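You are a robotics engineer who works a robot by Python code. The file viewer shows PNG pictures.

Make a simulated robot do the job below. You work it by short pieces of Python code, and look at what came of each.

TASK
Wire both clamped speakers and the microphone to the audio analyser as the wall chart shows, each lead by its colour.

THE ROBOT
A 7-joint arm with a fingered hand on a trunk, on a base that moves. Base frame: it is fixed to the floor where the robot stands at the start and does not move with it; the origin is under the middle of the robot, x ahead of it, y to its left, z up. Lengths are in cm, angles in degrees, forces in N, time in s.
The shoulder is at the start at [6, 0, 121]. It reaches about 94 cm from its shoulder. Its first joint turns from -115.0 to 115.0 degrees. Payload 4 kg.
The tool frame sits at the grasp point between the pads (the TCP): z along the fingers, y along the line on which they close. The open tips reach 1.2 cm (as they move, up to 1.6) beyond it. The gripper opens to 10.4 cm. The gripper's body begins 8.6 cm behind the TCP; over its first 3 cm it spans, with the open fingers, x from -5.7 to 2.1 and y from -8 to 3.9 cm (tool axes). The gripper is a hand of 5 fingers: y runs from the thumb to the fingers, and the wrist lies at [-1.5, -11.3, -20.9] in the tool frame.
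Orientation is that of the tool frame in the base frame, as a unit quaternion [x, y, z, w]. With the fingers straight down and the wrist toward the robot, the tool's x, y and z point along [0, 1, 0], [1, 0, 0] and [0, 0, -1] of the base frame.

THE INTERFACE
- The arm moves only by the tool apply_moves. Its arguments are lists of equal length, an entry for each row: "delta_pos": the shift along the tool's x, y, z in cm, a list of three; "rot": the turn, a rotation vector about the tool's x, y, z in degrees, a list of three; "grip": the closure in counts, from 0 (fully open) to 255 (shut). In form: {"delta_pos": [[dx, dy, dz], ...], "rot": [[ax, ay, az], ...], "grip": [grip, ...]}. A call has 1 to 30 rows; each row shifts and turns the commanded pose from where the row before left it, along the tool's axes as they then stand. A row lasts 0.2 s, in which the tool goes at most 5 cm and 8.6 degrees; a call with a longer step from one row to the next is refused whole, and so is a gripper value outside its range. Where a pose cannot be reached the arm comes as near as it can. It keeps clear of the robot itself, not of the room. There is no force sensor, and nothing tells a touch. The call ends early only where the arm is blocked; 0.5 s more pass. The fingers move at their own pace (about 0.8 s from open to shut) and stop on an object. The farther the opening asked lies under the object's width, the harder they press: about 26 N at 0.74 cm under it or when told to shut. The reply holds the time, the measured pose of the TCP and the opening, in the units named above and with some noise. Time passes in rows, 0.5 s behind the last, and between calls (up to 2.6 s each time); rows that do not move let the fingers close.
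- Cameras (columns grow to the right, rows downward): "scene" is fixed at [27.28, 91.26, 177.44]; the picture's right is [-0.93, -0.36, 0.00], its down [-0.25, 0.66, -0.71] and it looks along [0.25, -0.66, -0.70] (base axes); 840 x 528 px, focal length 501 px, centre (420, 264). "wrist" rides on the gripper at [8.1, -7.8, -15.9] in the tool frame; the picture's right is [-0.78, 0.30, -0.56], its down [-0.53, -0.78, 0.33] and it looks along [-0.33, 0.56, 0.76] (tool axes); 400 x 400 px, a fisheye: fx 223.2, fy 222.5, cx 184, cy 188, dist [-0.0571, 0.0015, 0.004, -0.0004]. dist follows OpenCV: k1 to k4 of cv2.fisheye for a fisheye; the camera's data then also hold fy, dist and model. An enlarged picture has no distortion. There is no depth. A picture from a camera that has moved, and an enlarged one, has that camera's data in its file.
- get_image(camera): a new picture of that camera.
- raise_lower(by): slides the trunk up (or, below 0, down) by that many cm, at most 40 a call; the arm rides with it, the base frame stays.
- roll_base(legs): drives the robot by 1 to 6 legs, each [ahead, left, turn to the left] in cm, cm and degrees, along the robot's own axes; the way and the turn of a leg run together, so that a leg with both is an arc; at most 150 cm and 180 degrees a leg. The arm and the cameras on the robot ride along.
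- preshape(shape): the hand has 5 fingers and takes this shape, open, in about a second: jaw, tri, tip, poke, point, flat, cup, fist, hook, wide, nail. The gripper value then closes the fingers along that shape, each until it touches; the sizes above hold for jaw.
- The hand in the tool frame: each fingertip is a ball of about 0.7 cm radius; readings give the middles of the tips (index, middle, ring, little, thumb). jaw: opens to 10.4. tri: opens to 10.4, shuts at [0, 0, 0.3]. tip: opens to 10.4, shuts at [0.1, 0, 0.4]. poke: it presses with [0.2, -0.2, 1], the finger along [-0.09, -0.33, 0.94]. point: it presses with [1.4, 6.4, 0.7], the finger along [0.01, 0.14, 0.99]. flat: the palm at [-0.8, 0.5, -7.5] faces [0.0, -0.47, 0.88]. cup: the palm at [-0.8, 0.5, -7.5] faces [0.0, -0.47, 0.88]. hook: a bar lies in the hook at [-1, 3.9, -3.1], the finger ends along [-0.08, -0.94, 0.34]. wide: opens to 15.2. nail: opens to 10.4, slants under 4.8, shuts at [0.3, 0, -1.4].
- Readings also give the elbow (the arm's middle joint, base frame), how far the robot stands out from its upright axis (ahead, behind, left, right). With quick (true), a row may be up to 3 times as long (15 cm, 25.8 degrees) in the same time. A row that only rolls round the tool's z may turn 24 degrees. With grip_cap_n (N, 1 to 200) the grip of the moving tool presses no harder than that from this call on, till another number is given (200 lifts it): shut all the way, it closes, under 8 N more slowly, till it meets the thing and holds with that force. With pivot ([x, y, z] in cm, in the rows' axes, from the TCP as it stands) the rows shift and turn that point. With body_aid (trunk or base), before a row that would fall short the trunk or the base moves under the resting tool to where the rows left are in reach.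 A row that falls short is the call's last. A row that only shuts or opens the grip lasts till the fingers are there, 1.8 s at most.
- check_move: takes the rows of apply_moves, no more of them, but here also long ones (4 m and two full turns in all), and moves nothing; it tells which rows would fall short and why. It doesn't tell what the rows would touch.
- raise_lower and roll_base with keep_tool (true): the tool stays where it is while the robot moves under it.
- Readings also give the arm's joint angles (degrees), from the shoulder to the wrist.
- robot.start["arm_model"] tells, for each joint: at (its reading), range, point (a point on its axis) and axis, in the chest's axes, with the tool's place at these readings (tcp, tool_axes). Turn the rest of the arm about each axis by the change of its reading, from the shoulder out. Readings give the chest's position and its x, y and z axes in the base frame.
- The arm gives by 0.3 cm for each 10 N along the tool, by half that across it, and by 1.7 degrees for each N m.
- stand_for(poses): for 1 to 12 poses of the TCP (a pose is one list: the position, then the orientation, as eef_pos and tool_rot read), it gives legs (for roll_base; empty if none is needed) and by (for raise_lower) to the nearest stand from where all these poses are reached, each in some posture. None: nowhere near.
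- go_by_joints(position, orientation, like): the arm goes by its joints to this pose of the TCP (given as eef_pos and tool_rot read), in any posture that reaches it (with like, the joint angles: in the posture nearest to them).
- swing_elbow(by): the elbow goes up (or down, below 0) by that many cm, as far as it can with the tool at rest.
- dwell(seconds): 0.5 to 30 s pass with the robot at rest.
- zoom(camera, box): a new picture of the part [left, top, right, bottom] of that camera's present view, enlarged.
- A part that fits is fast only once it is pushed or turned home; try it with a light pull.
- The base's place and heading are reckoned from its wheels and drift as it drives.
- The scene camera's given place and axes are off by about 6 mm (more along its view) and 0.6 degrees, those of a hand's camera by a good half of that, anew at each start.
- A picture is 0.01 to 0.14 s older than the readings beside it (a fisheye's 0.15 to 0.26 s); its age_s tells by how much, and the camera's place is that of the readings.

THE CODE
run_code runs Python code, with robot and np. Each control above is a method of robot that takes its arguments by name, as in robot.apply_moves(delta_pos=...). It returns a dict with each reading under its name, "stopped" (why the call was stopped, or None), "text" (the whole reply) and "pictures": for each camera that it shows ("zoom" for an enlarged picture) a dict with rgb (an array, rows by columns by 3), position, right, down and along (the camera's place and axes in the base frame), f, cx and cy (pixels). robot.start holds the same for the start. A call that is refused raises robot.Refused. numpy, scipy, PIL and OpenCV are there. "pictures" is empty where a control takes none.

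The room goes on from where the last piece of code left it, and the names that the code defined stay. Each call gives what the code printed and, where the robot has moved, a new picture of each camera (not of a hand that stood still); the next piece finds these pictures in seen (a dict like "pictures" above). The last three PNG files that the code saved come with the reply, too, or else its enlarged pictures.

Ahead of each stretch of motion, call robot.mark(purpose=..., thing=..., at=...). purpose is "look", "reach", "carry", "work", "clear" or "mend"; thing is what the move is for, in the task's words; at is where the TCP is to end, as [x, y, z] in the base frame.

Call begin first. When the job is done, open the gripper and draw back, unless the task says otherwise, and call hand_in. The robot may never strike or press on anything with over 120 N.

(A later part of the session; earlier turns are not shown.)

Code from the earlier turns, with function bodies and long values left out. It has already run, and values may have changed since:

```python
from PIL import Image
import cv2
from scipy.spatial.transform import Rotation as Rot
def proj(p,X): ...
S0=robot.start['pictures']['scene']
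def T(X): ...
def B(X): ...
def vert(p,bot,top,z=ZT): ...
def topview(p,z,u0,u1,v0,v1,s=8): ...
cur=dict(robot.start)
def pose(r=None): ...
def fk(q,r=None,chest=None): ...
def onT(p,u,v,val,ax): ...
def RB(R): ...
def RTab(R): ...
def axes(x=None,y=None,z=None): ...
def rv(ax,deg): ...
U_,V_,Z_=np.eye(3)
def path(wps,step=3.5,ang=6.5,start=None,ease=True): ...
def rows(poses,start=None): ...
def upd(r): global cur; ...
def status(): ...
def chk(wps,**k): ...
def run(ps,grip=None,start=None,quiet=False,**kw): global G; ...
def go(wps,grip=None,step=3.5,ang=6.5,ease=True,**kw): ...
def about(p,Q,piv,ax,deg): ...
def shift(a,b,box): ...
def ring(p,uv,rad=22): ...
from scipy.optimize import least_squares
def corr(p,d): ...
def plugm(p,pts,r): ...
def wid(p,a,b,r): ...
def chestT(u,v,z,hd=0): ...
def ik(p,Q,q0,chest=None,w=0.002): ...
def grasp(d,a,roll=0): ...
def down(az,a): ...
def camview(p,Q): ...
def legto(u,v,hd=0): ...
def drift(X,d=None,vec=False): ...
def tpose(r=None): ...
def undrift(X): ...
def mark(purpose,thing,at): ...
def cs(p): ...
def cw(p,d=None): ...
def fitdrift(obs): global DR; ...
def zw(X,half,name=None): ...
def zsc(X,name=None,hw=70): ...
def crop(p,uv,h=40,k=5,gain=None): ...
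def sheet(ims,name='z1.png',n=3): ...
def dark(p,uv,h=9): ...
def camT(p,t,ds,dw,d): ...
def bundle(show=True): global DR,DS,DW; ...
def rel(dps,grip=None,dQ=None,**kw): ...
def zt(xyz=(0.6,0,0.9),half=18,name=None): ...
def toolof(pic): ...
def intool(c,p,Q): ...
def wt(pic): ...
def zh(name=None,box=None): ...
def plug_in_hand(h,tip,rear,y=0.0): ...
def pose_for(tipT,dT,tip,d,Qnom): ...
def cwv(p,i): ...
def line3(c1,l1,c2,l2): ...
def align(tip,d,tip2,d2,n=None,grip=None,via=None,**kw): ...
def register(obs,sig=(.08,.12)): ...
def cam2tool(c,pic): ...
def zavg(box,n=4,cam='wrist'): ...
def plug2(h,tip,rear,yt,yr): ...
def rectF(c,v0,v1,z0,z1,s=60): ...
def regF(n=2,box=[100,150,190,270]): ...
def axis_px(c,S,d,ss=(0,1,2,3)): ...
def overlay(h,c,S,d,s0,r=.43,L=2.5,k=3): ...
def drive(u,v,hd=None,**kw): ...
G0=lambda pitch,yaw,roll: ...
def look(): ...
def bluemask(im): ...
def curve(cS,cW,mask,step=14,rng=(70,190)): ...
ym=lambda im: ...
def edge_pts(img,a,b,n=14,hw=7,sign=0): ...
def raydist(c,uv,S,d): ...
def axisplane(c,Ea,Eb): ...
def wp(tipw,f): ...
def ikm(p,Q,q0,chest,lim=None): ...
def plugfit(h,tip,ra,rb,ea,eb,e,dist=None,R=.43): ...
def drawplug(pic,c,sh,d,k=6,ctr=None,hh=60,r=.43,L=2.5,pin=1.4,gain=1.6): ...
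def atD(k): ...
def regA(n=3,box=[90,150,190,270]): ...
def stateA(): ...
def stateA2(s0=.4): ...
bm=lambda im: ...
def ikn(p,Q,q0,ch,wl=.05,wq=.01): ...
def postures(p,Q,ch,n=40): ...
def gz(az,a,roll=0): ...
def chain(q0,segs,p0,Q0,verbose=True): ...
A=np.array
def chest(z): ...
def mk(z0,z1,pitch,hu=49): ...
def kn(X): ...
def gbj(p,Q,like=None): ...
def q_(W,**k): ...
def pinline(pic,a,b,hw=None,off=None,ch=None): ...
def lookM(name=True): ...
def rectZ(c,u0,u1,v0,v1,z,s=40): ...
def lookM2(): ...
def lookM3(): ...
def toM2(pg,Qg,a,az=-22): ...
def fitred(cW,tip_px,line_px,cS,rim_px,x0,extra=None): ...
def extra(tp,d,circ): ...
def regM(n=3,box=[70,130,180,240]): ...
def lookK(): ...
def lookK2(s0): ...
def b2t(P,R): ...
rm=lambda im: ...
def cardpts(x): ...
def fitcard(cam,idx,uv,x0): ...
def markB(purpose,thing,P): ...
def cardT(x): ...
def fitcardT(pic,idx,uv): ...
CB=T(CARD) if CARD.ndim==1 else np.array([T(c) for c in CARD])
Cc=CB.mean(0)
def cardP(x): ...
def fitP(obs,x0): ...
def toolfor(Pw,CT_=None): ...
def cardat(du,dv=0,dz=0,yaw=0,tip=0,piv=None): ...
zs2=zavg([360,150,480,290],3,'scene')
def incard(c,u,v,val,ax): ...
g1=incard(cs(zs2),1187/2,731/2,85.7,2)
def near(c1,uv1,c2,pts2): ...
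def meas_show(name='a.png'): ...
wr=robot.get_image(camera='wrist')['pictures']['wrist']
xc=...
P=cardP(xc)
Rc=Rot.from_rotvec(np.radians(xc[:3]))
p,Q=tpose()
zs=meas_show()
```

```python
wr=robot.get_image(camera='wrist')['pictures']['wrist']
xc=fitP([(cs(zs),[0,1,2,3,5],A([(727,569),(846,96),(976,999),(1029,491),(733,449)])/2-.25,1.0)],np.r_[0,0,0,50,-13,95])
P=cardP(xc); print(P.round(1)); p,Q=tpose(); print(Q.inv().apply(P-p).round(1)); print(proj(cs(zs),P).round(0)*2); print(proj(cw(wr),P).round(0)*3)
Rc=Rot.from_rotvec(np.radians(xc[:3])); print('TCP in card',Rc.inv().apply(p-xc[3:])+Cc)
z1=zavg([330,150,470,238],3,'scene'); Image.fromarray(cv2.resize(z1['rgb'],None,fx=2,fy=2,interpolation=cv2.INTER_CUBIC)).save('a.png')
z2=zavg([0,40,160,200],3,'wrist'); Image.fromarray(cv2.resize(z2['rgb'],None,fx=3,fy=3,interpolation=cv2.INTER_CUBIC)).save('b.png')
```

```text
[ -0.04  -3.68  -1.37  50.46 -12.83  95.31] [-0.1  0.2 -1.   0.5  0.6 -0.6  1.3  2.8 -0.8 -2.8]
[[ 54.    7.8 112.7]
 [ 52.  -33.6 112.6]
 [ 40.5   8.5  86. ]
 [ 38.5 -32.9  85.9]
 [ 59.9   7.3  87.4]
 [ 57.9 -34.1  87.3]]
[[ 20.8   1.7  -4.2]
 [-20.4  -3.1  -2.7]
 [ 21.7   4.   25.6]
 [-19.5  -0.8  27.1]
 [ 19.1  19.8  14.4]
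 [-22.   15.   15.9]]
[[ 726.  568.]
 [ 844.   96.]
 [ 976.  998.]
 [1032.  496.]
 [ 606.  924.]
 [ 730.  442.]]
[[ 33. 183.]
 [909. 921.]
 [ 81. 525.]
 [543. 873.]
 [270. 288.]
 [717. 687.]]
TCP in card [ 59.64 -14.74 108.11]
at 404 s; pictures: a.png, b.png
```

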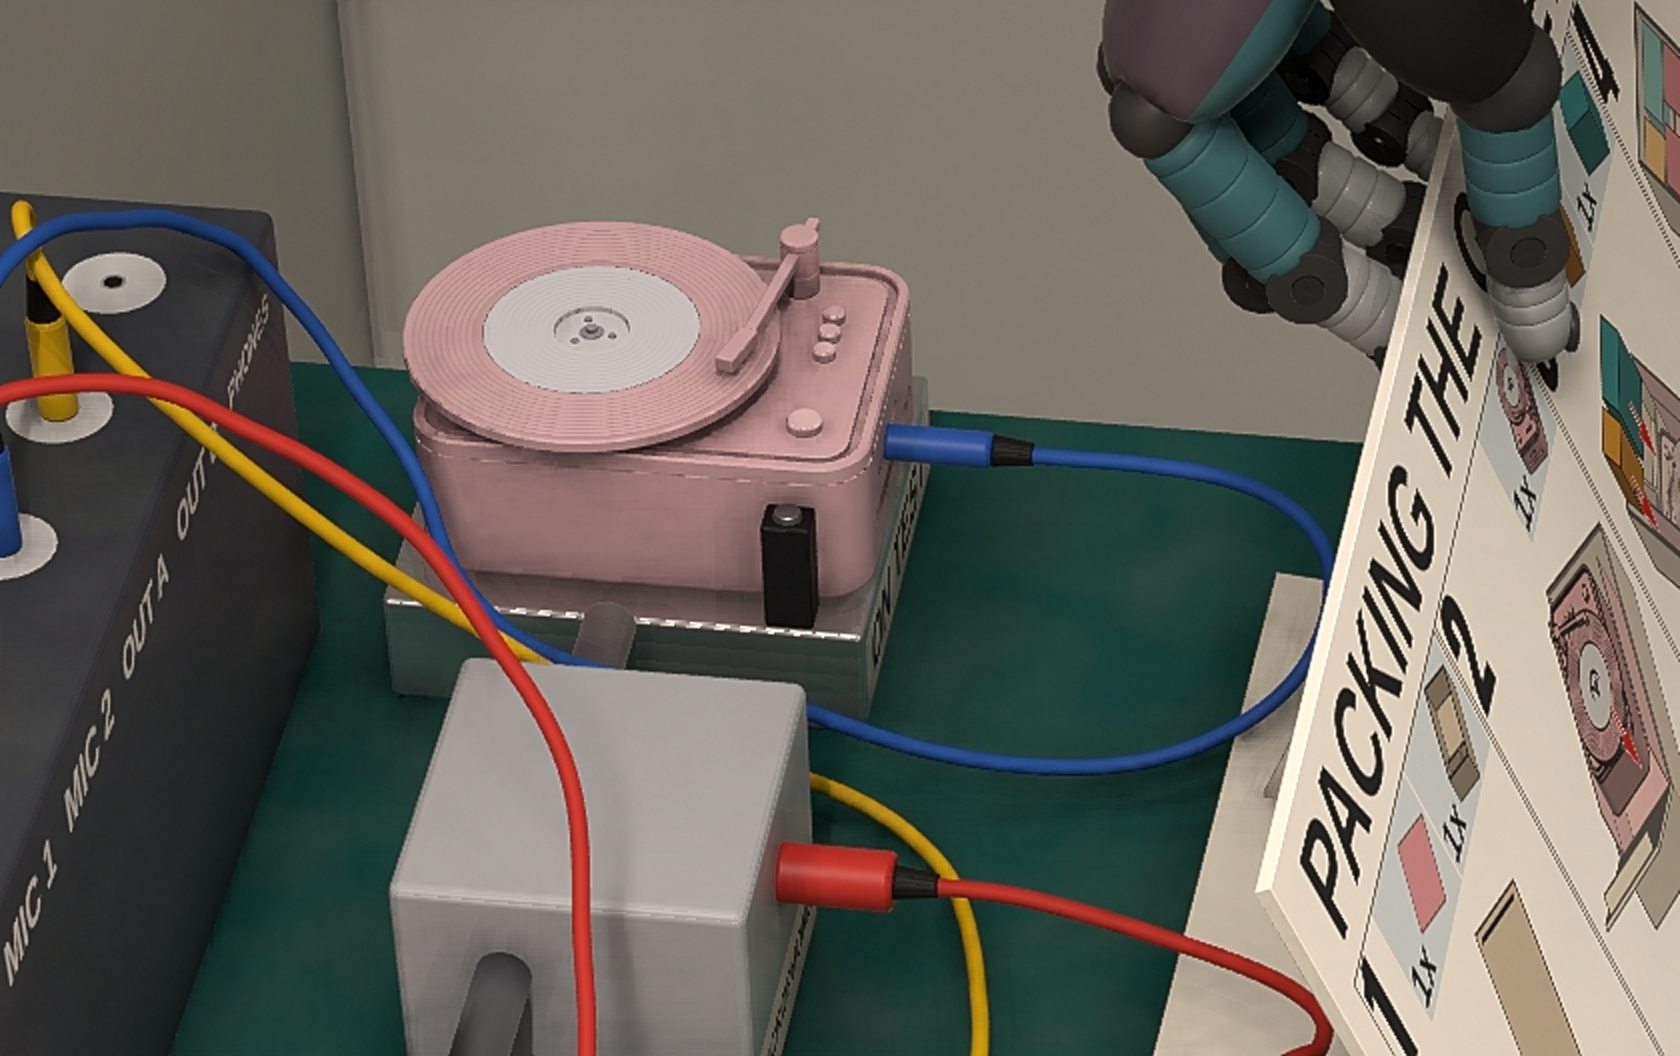

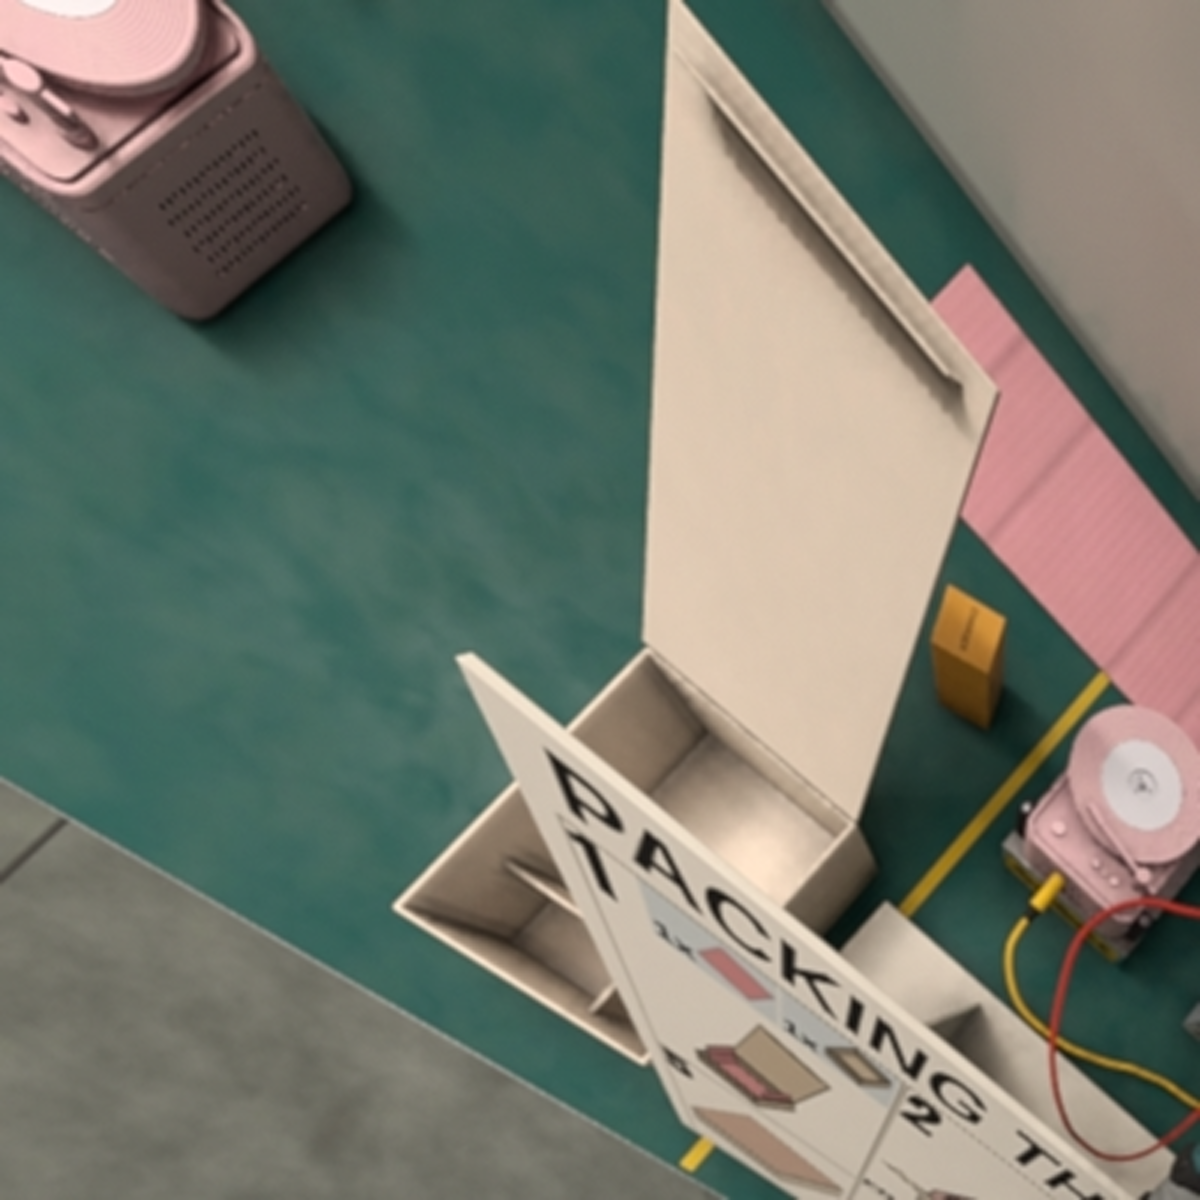

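```python
p,Q=tpose(); mark('carry','packing card',p+[3.5,0,-.9])
Q2=rv(Z_,2.5)*Q
go([(p+[1.0,.05,-.35],rv(Z_,.7)*Q),(p+[3.5,.15,-.5],Q2)],step=.9,ang=2)
zs=meas_show()
```

```text
t 405.8 stop None TCP(bench) [ 55.37 -12.9  109.09] x [-0.12  0.99  0.03] z [-0.52 -0.03 -0.86] open 0.03 
 q [12.4, 73.1, 43.1, 23.5, -38.7, 83.4, -3.0] elbow [ 21.95 -17.18 133.66] chest [-16.46  -9.35 123.35] base [-14.1, -12.13, 11.6]
 err [0.04 0.05 0.27] 0.17
[[ 56.4   8.1 111.8]
 [ 57.9 -33.3 111.8]
 [ 41.1   7.6  86.1]
 [ 42.6 -33.8  86.1]
 [ 60.6   8.   86.1]
 [ 62.1 -33.3  86.1]]
[[672. 585.]
 [739. 106.]
 [966. 982.]
 [967. 480.]
 [591. 949.]
 [665. 459.]]
at 406 s; pictures: scene, wrist, a.png
```

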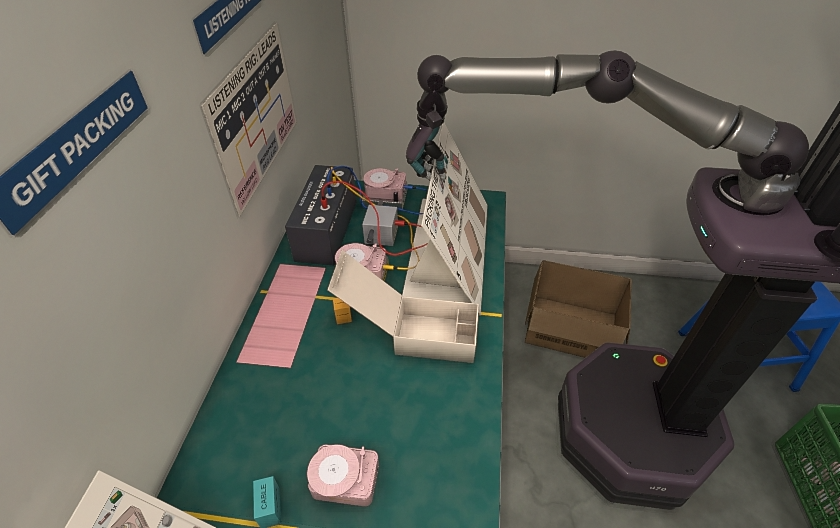

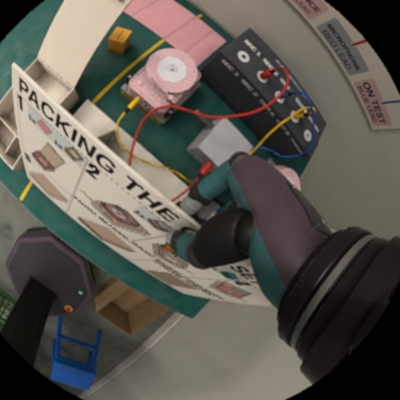

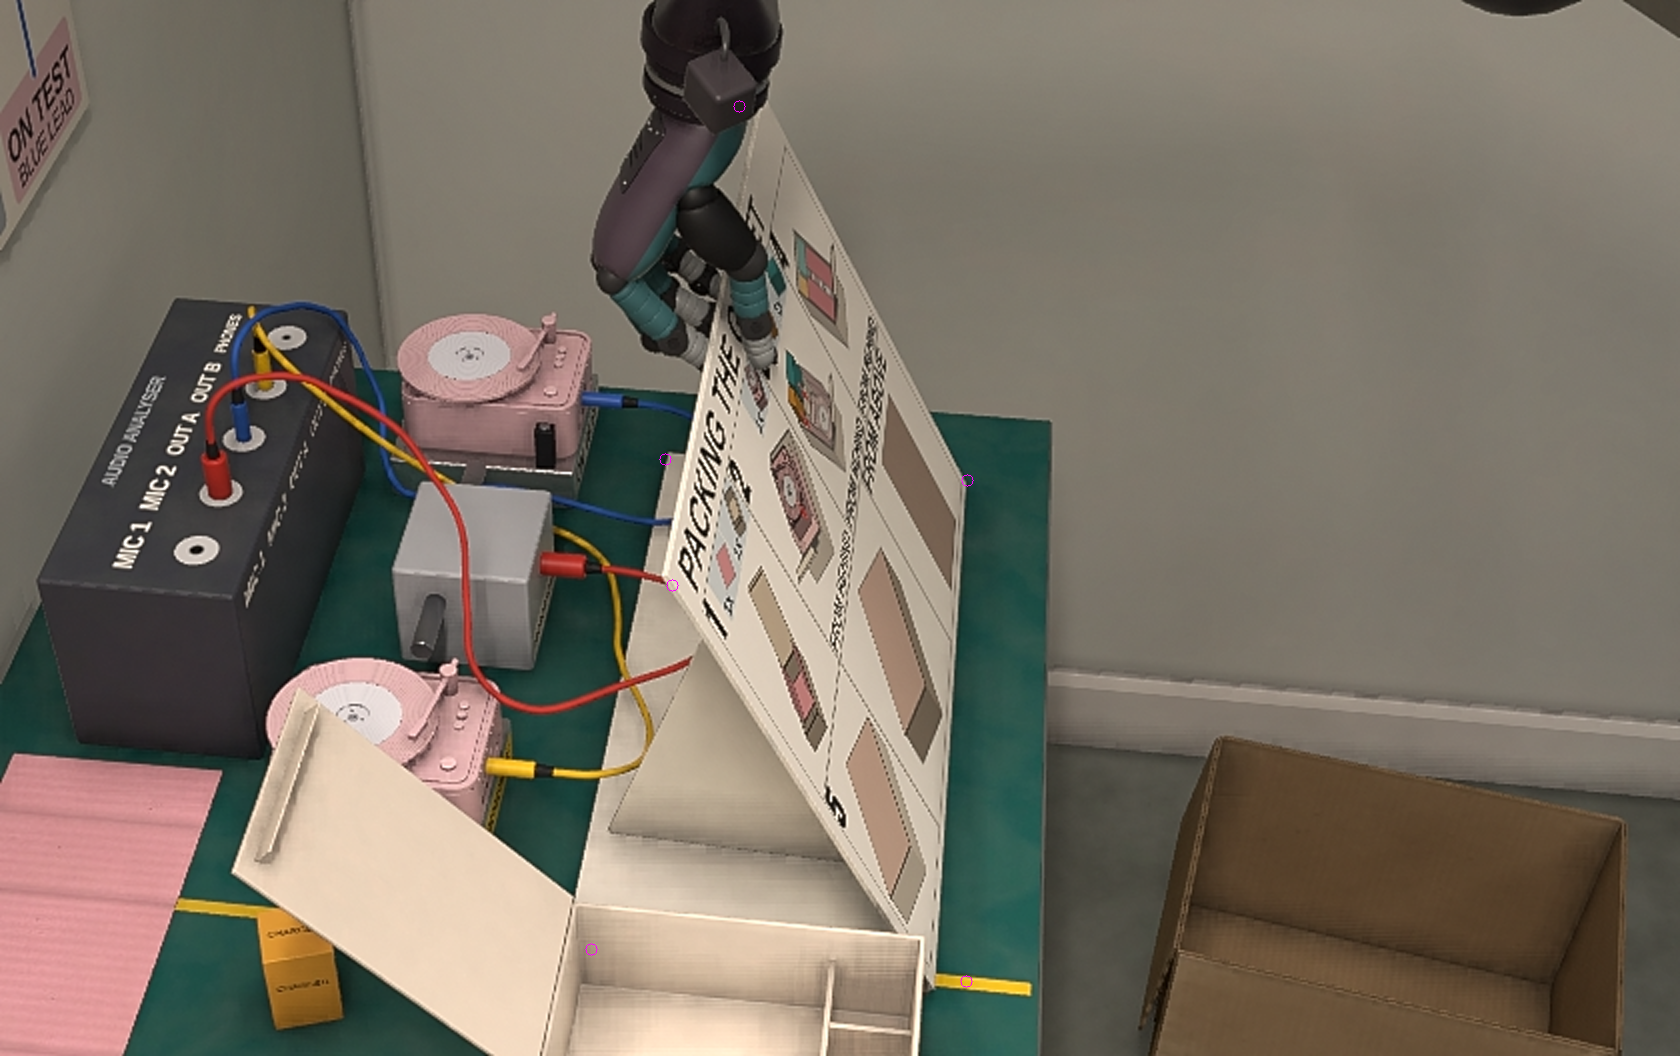

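```python
xc=fitP([(cs(zs),[0,1,2,3,5],A([(664,578),(760,102),(934,989),(965,485),(669,453)])/2-.25,1.0)],np.r_[0,0,0,54,-13,95])
P=cardP(xc); print(P.round(1)); print((P-CB).round(1), np.linalg.norm(P-CB,axis=1).round(1))
sc=robot.get_image(camera='scene')['pictures']['scene']
s0=S0['rgb'] if 'rgb' in S0 else S0['scene']['rgb']
def show(a,pts):
    im=cv2.resize(a[110:340,370:520],None,fx=5,fy=5,interpolation=cv2.INTER_CUBIC)
    for q in proj(cs(sc),pts): cv2.circle(im,(int((q[0]-370+.5)*5),int((q[1]-110+.5)*5)),6,(255,0,255),1)
    return im
Image.fromarray(np.hstack([show(s0,CB),show(sc['rgb'],P)])).save('a.png')
```

```text
[ -0.13  -2.28   1.35  53.83 -13.17  94.5 ] [-0.2  0.2 -0.3  0.3  0.5 -0.5  0.9  1.6 -0.9 -1.5]
[[ 56.8   7.6 111.7]
 [ 56.8 -33.8 111.8]
 [ 42.6   7.6  85.4]
 [ 42.6 -33.8  85.5]
 [ 62.1   7.4  86.3]
 [ 62.1 -34.1  86.3]]
[[-4.7  1.5  0.4]
 [-3.7  1.4  0.5]
 [-3.7  1.  -0.2]
 [-2.7  1.  -0.1]
 [-3.7  1.5  0.6]
 [-2.7  1.5  0.6]] [4.9 4.  3.8 2.9 4.  3.2]
at 406 s; pictures: a.png
```

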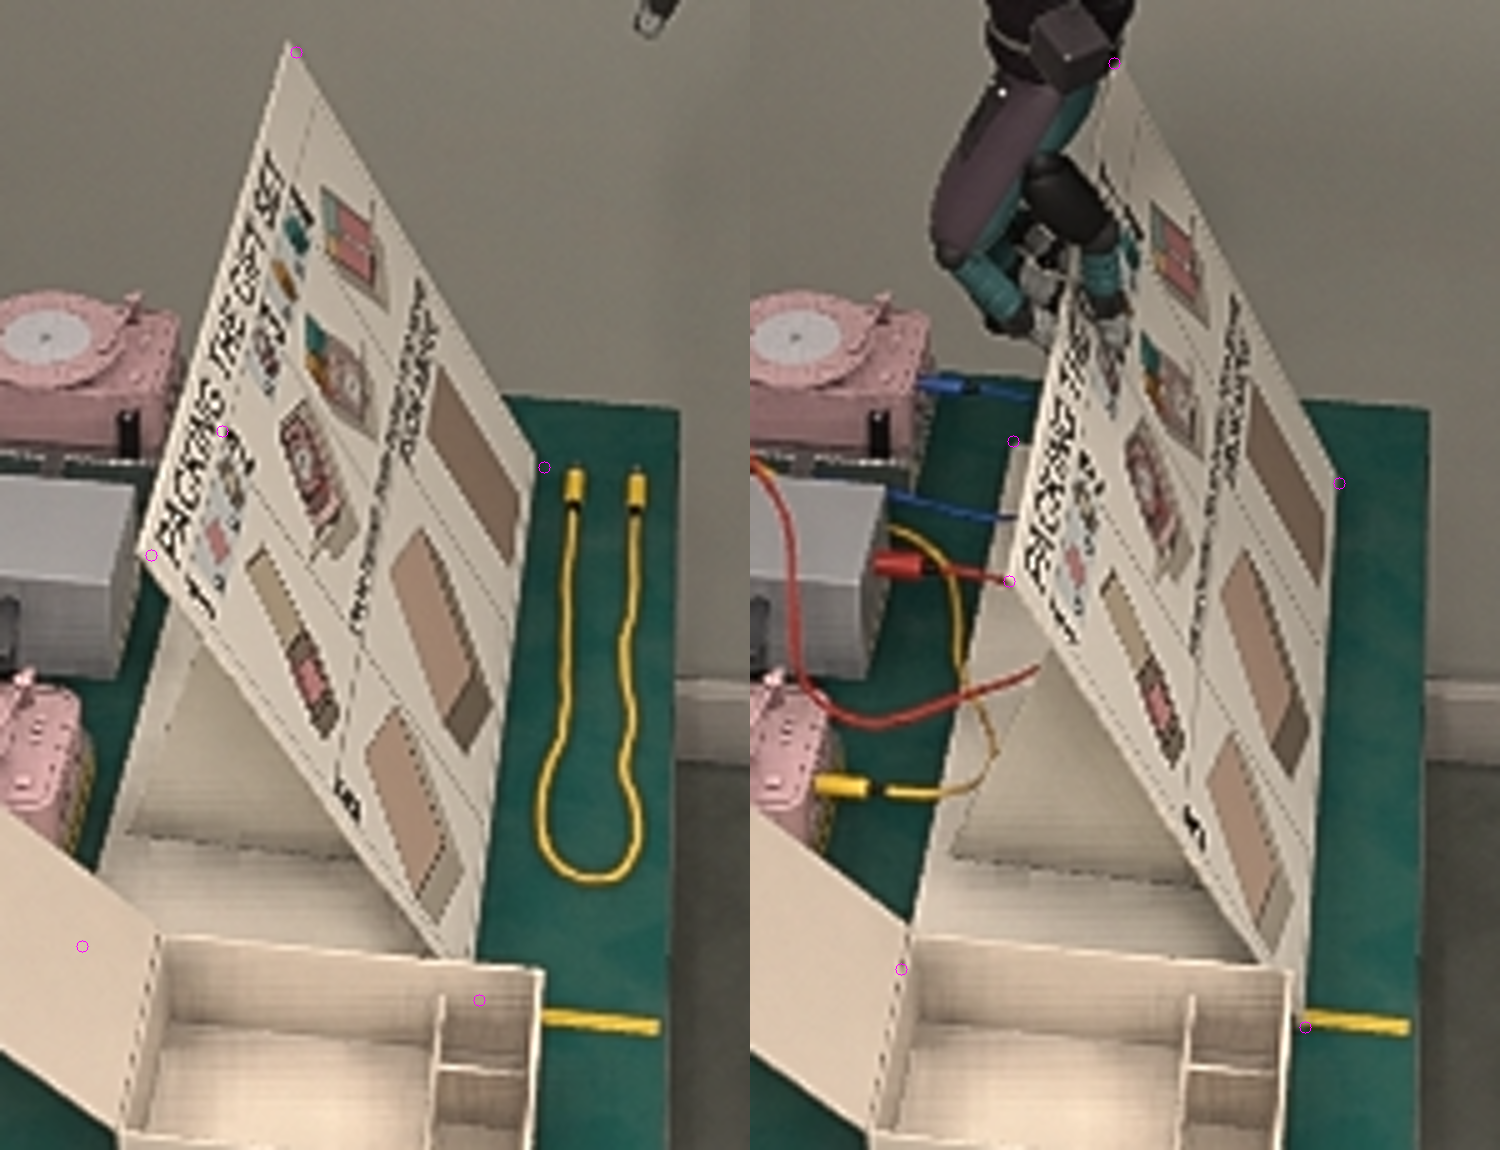

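```python
p,Q=tpose(); Q2=rv(Z_,-1.2)*Q
W=[(p+[1.2,-.15,0],Q2),(p+[1.9,-.2,-.6],Q2)]
print(q_(W,step=.6,ang=2))
if 'every row' in q_(W,step=.6,ang=2)[1]:
    mark('carry','packing card',W[-1][0])
    go(W,step=.6,ang=2)
    zs=meas_show()
```

```text
(5, 'would fall short: row 5 (row 5: joint 4 at its end (1 is at the shoulder); short by 0.4 cm and 0.0 degrees; the last pose is in reach with the trunk m')
at 406 s; pictures: scene, wrist
```

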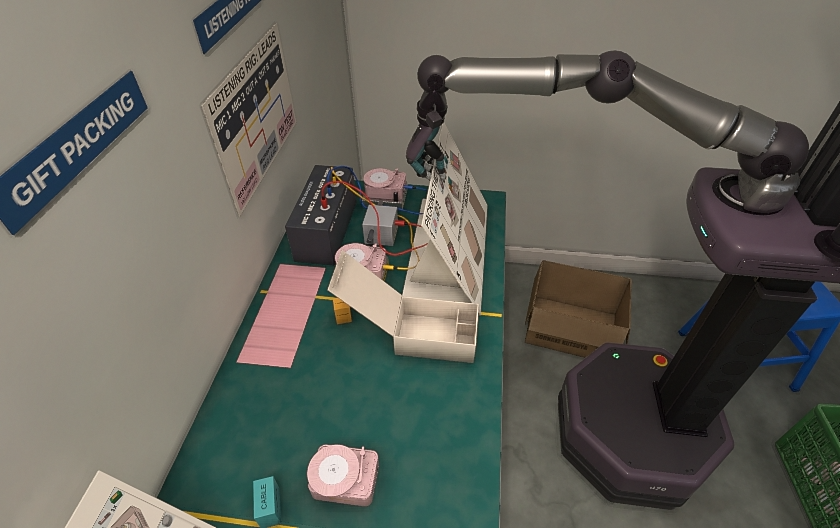

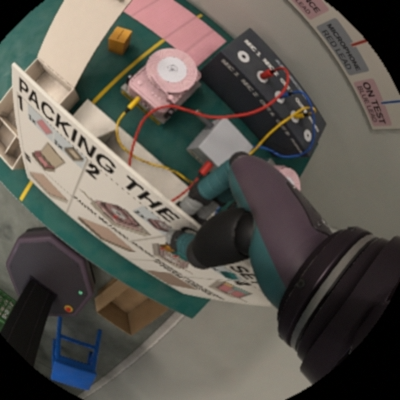

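```python
p,Q=tpose(); Q2=Rot.from_euler('y',-4,degrees=True)*rv(Z_,-1.2)*Q
W=[(p+[1.2,-.15,0],Q2),(p+[1.9,-.2,-.6],Q2)]
r=q_(W,step=.6,ang=2); print(r)
if 'every row' in r[1]:
    mark('carry','packing card',W[-1][0])
    go(W,step=.6,ang=2)
    zs=meas_show()
```

```text
(7, 'every row is in reach')
t 407.6 stop None TCP(bench) [ 57.22 -13.25 108.5 ] x [-0.1   1.    0.02] z [-0.46 -0.02 -0.89] open 0.03 
 q [11.9, 74.3, 42.7, 21.7, -38.9, 79.7, -2.8] elbow [ 22.09 -16.87 132.55] chest [-16.5   -9.35 123.36] base [-14.1, -12.13, 11.6]
 err [-0.05 -0.15  0.01] 0.24
[[ 58.5   7.8 111.3]
 [ 59.1 -33.7 111.4]
 [ 44.9   7.5  84.6]
 [ 45.6 -33.9  84.7]
 [ 64.4   7.5  85.9]
 [ 65.  -33.9  86.1]]
[[626. 585.]
 [718. 108.]
 [889. 991.]
 [920. 492.]
 [521. 937.]
 [622. 451.]]
at 408 s; pictures: scene, wrist, a.png
```

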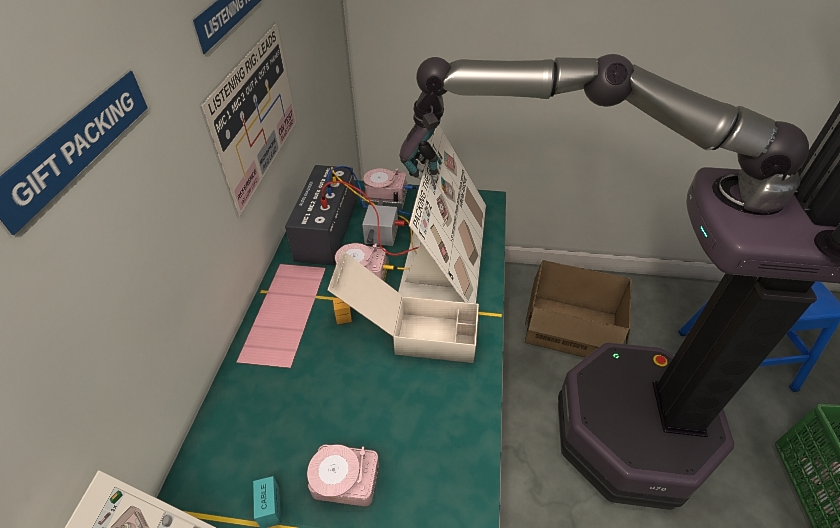

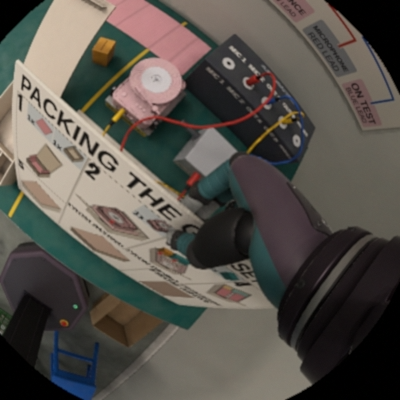

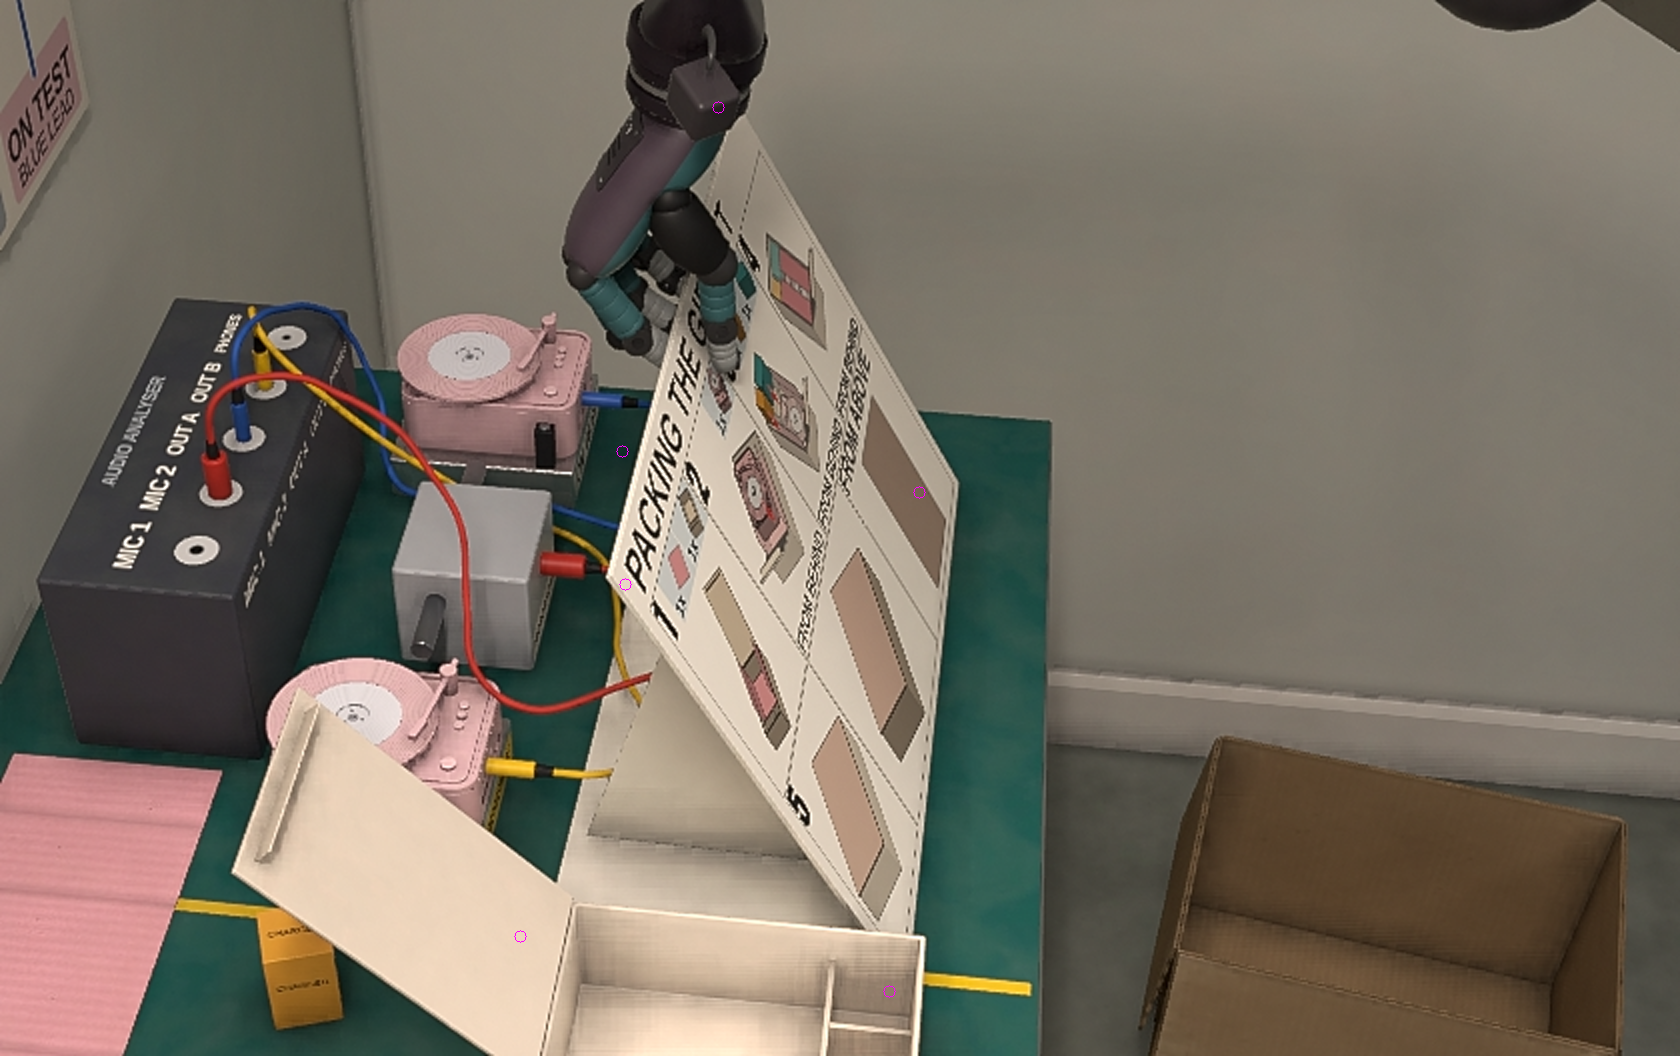

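```python
from scipy.ndimage import map_coordinates, gaussian_filter
sc=robot.get_image(camera='scene')['pictures']['scene']; cam=cs(sc)
# start pose under the present calibration (flat on the bench)
uv0=A([(140,553),(289,40),(537,458)])/5-.5+[370,110]; g0=A([126,833])/5-.5+[370,110]
def flat(x): return np.r_[0,0,x[0],x[1],x[2],Cc[2]+x[3]]
def pts(x,X): return Rot.from_rotvec(np.radians(x[:3])).apply(A(X)-Cc)+x[3:]
s_=least_squares(lambda x:np.r_[(proj(cam,cardP(flat(x))[[0,1,3]])-uv0).ravel(),(proj(cam,pts(flat(x),g1))-g0).ravel(),x[3]/.3],[0,Cc[0],Cc[1],0]); x0=flat(s_.x); print(x0.round(2),s_.fun.round(1))
aa,bb=np.meshgrid(np.linspace(.02,.98,120),np.linspace(.3,.88,60))
FX=(CB[0]+aa[...,None]*(CB[1]-CB[0])+bb[...,None]*(CB[2]-CB[0])).reshape(-1,3)
aa,bb=np.meshgrid(np.linspace(.02,.25,40),np.linspace(.02,.3,30))
FX=np.r_[FX,(CB[0]+aa[...,None]*(CB[1]-CB[0])+bb[...,None]*(CB[2]-CB[0])).reshape(-1,3)]
def samp(im,x):
    uv=proj(cam,pts(x,FX)); v=map_coordinates(im,[uv[:,1],uv[:,0]],order=1); return (v-v.mean())/v.std()
def cardnow(rgb,xi,free=True):
    for sg in (2.5,1.5,.8):
        I0=gaussian_filter(s0.astype(float).mean(2),sg); I1=gaussian_filter(rgb.astype(float).mean(2),sg); ref=samp(I0,x0)
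        s_=least_squares(lambda x:np.r_[samp(I1,x)-ref,(x[5]-x0[5])*10,x[0]*3,x[1]*(0 if free else 30)],xi,diff_step=None,x_scale=[1,1,1,.3,.3,.3]); xi=s_.x
    d=cardP(xi)-cardP(x0); print('pose diff',(xi-x0).round(2),'rms',np.sqrt(np.mean(s_.fun**2)).round(2),'corner shifts',np.linalg.norm(d,axis=1).round(1)); return xi
xn=cardnow(sc['rgb'],x0+[0,1,.5,-2.6,1.4,0])
p,Q=tpose()
for W in ([(p-[.7,0,0]+[0,0,4],Q),(p+[-2.5,0,9],Q),(p+[-18,0,13],Q)],[(p-6*Q.apply([0,0,1]),Q)]): print(q_(W))
```

```text
[  0.     0.     0.14  57.82 -14.56  94.46] [ 0.3 -0.6 -0.4  1.5  0.   0.8 -0.1 -0.9  0.8]
pose diff [ 0.01 -0.    0.1  -2.66  1.35 -0.02] rms 0.25 corner shifts [3.  3.  3.  2.9 3.  3. ]
(10, 'every row is in reach')
(3, 'would fall short: row 2, 3 (row 2: joint 4 at its end (1 is at the shoulder); short by 2.2 cm and 0.0 degrees; no clear posture reaches the last pose ')
at 408 s; pictures: scene, wrist
```

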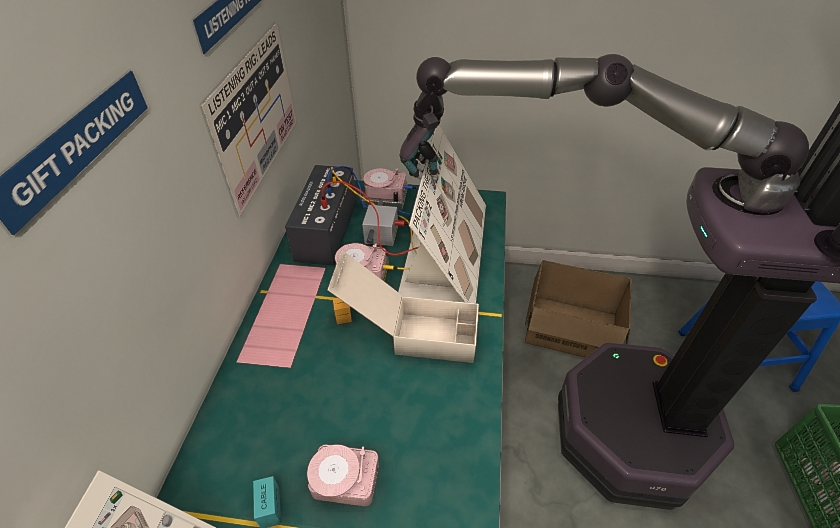

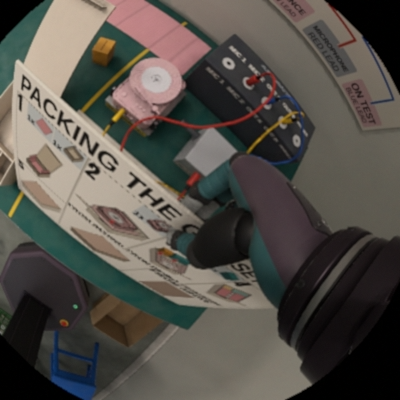

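```python
p,Q=tpose(); Qe=Rot.from_euler('y',-15,degrees=True)*Q
W=[(p+[-.7,0,4],Q),(p+[-2.5,0,9],Q),(p+[-10,0,12.5],Rot.from_euler('y',-4,degrees=True)*Q),(A([33,-14,123]),Qe)]
r=q_(W); print(r)
if 'every row' in r[1]:
    mark('clear','packing card',W[-1][0])
    rel([[0,0,0]],grip=0,quiet=True); print(cur['opening'],cur['fingertips'])
    if cur['opening']>8:
        go(W,grip=0,step=3,ang=5)
sc=robot.get_image(camera='scene')['pictures']['scene']
xn=cardnow(sc['rgb'],xn)
z1=zavg([300,140,440,290],4,'scene'); Image.fromarray(cv2.resize(z1['rgb'],None,fx=2,fy=2,interpolation=cv2.INTER_CUBIC)).save('a.png')
```

```text
(12, 'every row is in reach')
9.7 [[0.59, 5.76, 0.26], [-1.19, 5.91, 0.4], [-2.7, 5.95, -0.02], [-4.23, 5.68, -1.86], [0.02, -5.85, 0.13]]
t 415.8 stop None TCP(bench) [ 32.92 -14.05 123.08] x [-0.1   0.99  0.  ] z [-0.22 -0.02 -0.98] open 9.7 
 q [66.0, 18.8, 68.5, 101.4, -19.0, 47.8, 1.8] elbow [ -6.36 -20.19 156.57] chest [-16.64  -9.23 123.4 ] base [-14.1, -12.13, 11.6]
 err [-0.08 -0.05  0.08] 0.21
pose diff [ 0.   -0.01  0.1  -2.66  1.36 -0.01] rms 0.15 corner shifts [3.  3.  3.  2.9 3.  3. ]
at 417 s; pictures: scene, wrist, a.png
```

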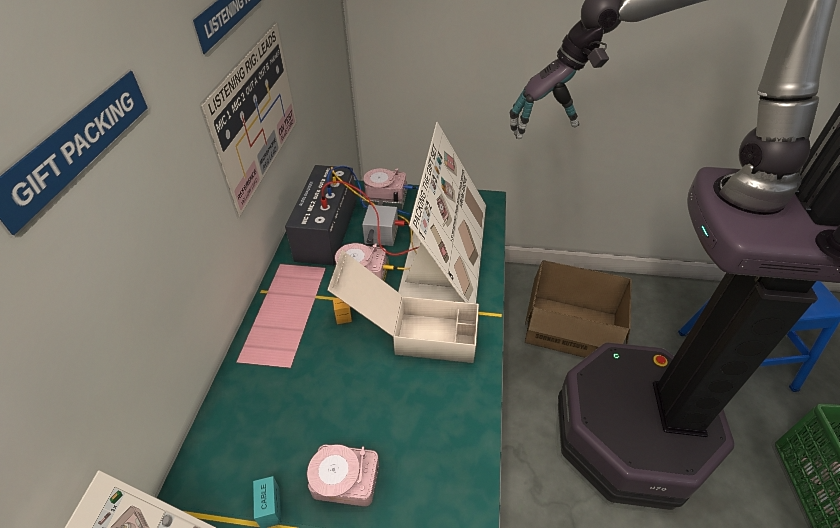

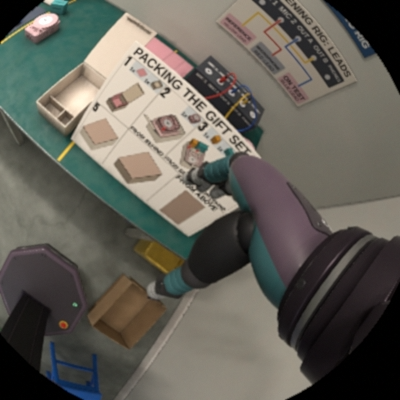

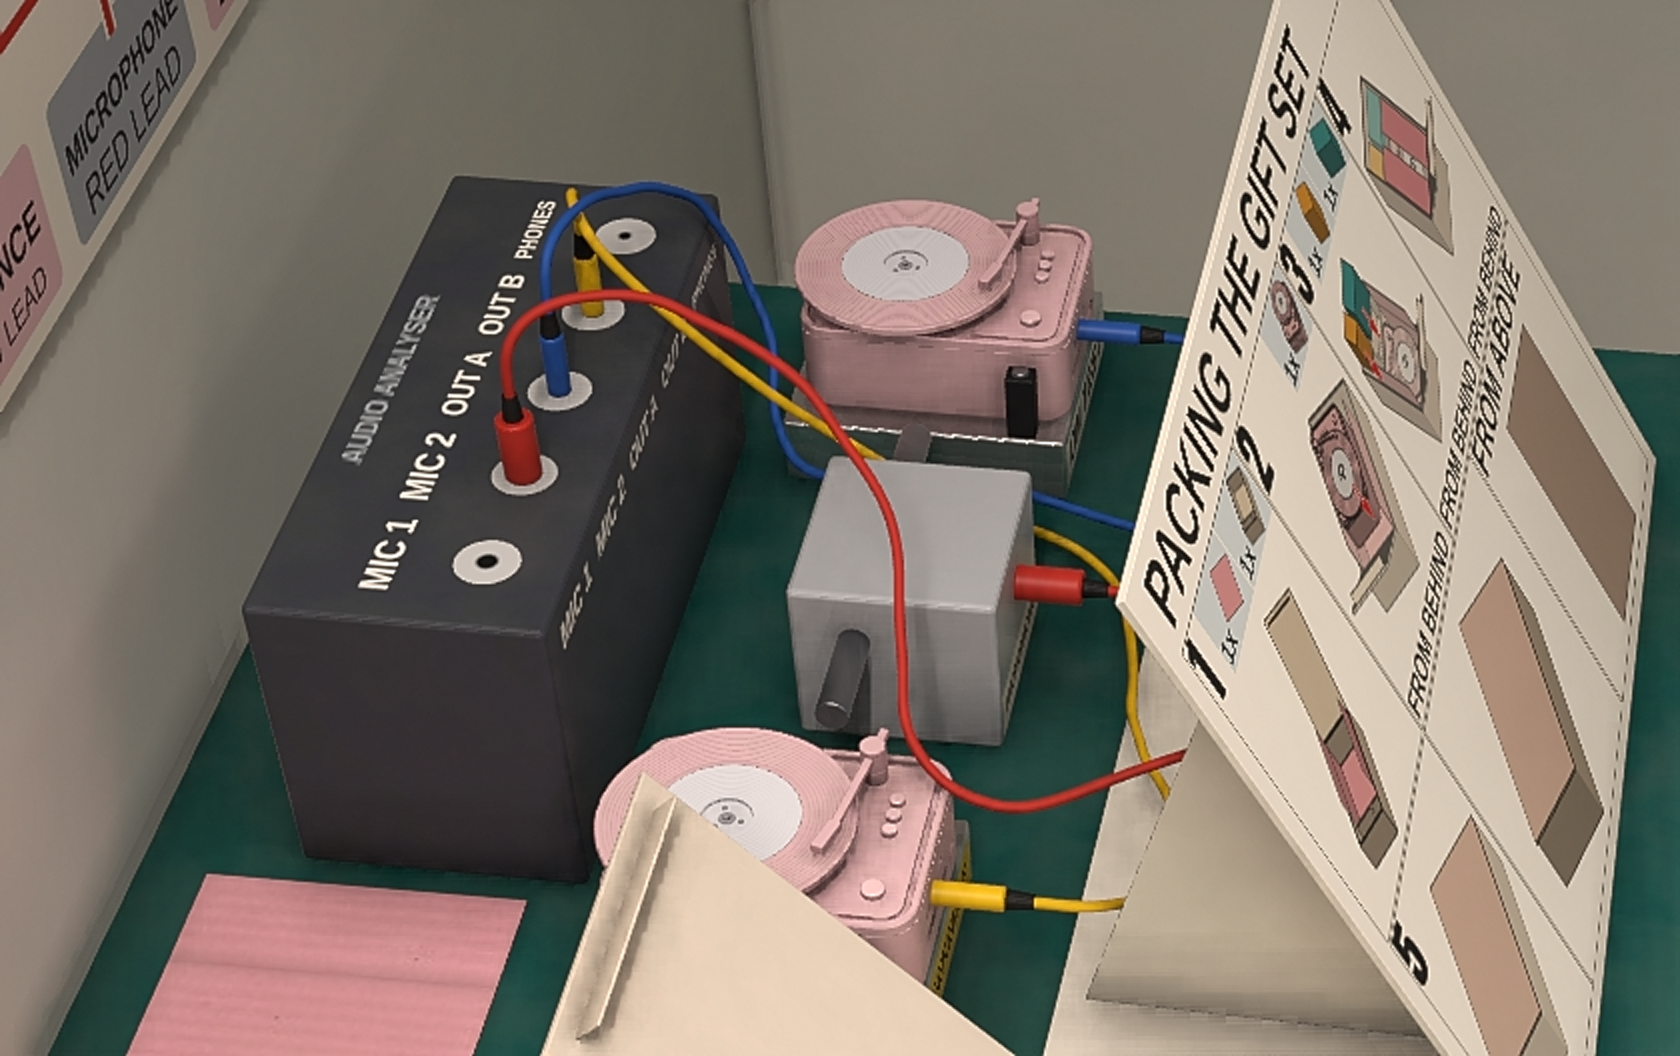

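```python
za=zavg([360,150,480,290],4,'scene')
pl={'red an':(120,405),'blue an':(155,312),'yel an':(193,230),'blue sp':(760,280),'red mic':(695,552),'yel sp':(610,885)}
ims=[]
for src in (zs2,za):
    for n,uv in pl.items(): ims.append(crop(src,A(uv)/2,34,4,gain=1.1))
sheet(ims,'a.png',6)
d=np.abs(gaussian_filter(sc['rgb'].astype(float),(1,1,0))-gaussian_filter(s0.astype(float),(1,1,0))).max(2)
Image.fromarray(np.vstack([np.hstack([s0,sc['rgb']]),np.hstack([np.repeat(np.clip(d*5,0,255).astype(np.uint8)[...,None],3,2),zavg([190,20,310,220],3,'scene')['rgb']])])).save('b.png')
z2=zavg([205,0,365,140],3,'wrist'); Image.fromarray(cv2.resize(z2['rgb'],None,fx=2.5,fy=2.5,interpolation=cv2.INTER_CUBIC)).save('c.png')
```

```text
at 421 s; pictures: a.png, b.png, c.png
```

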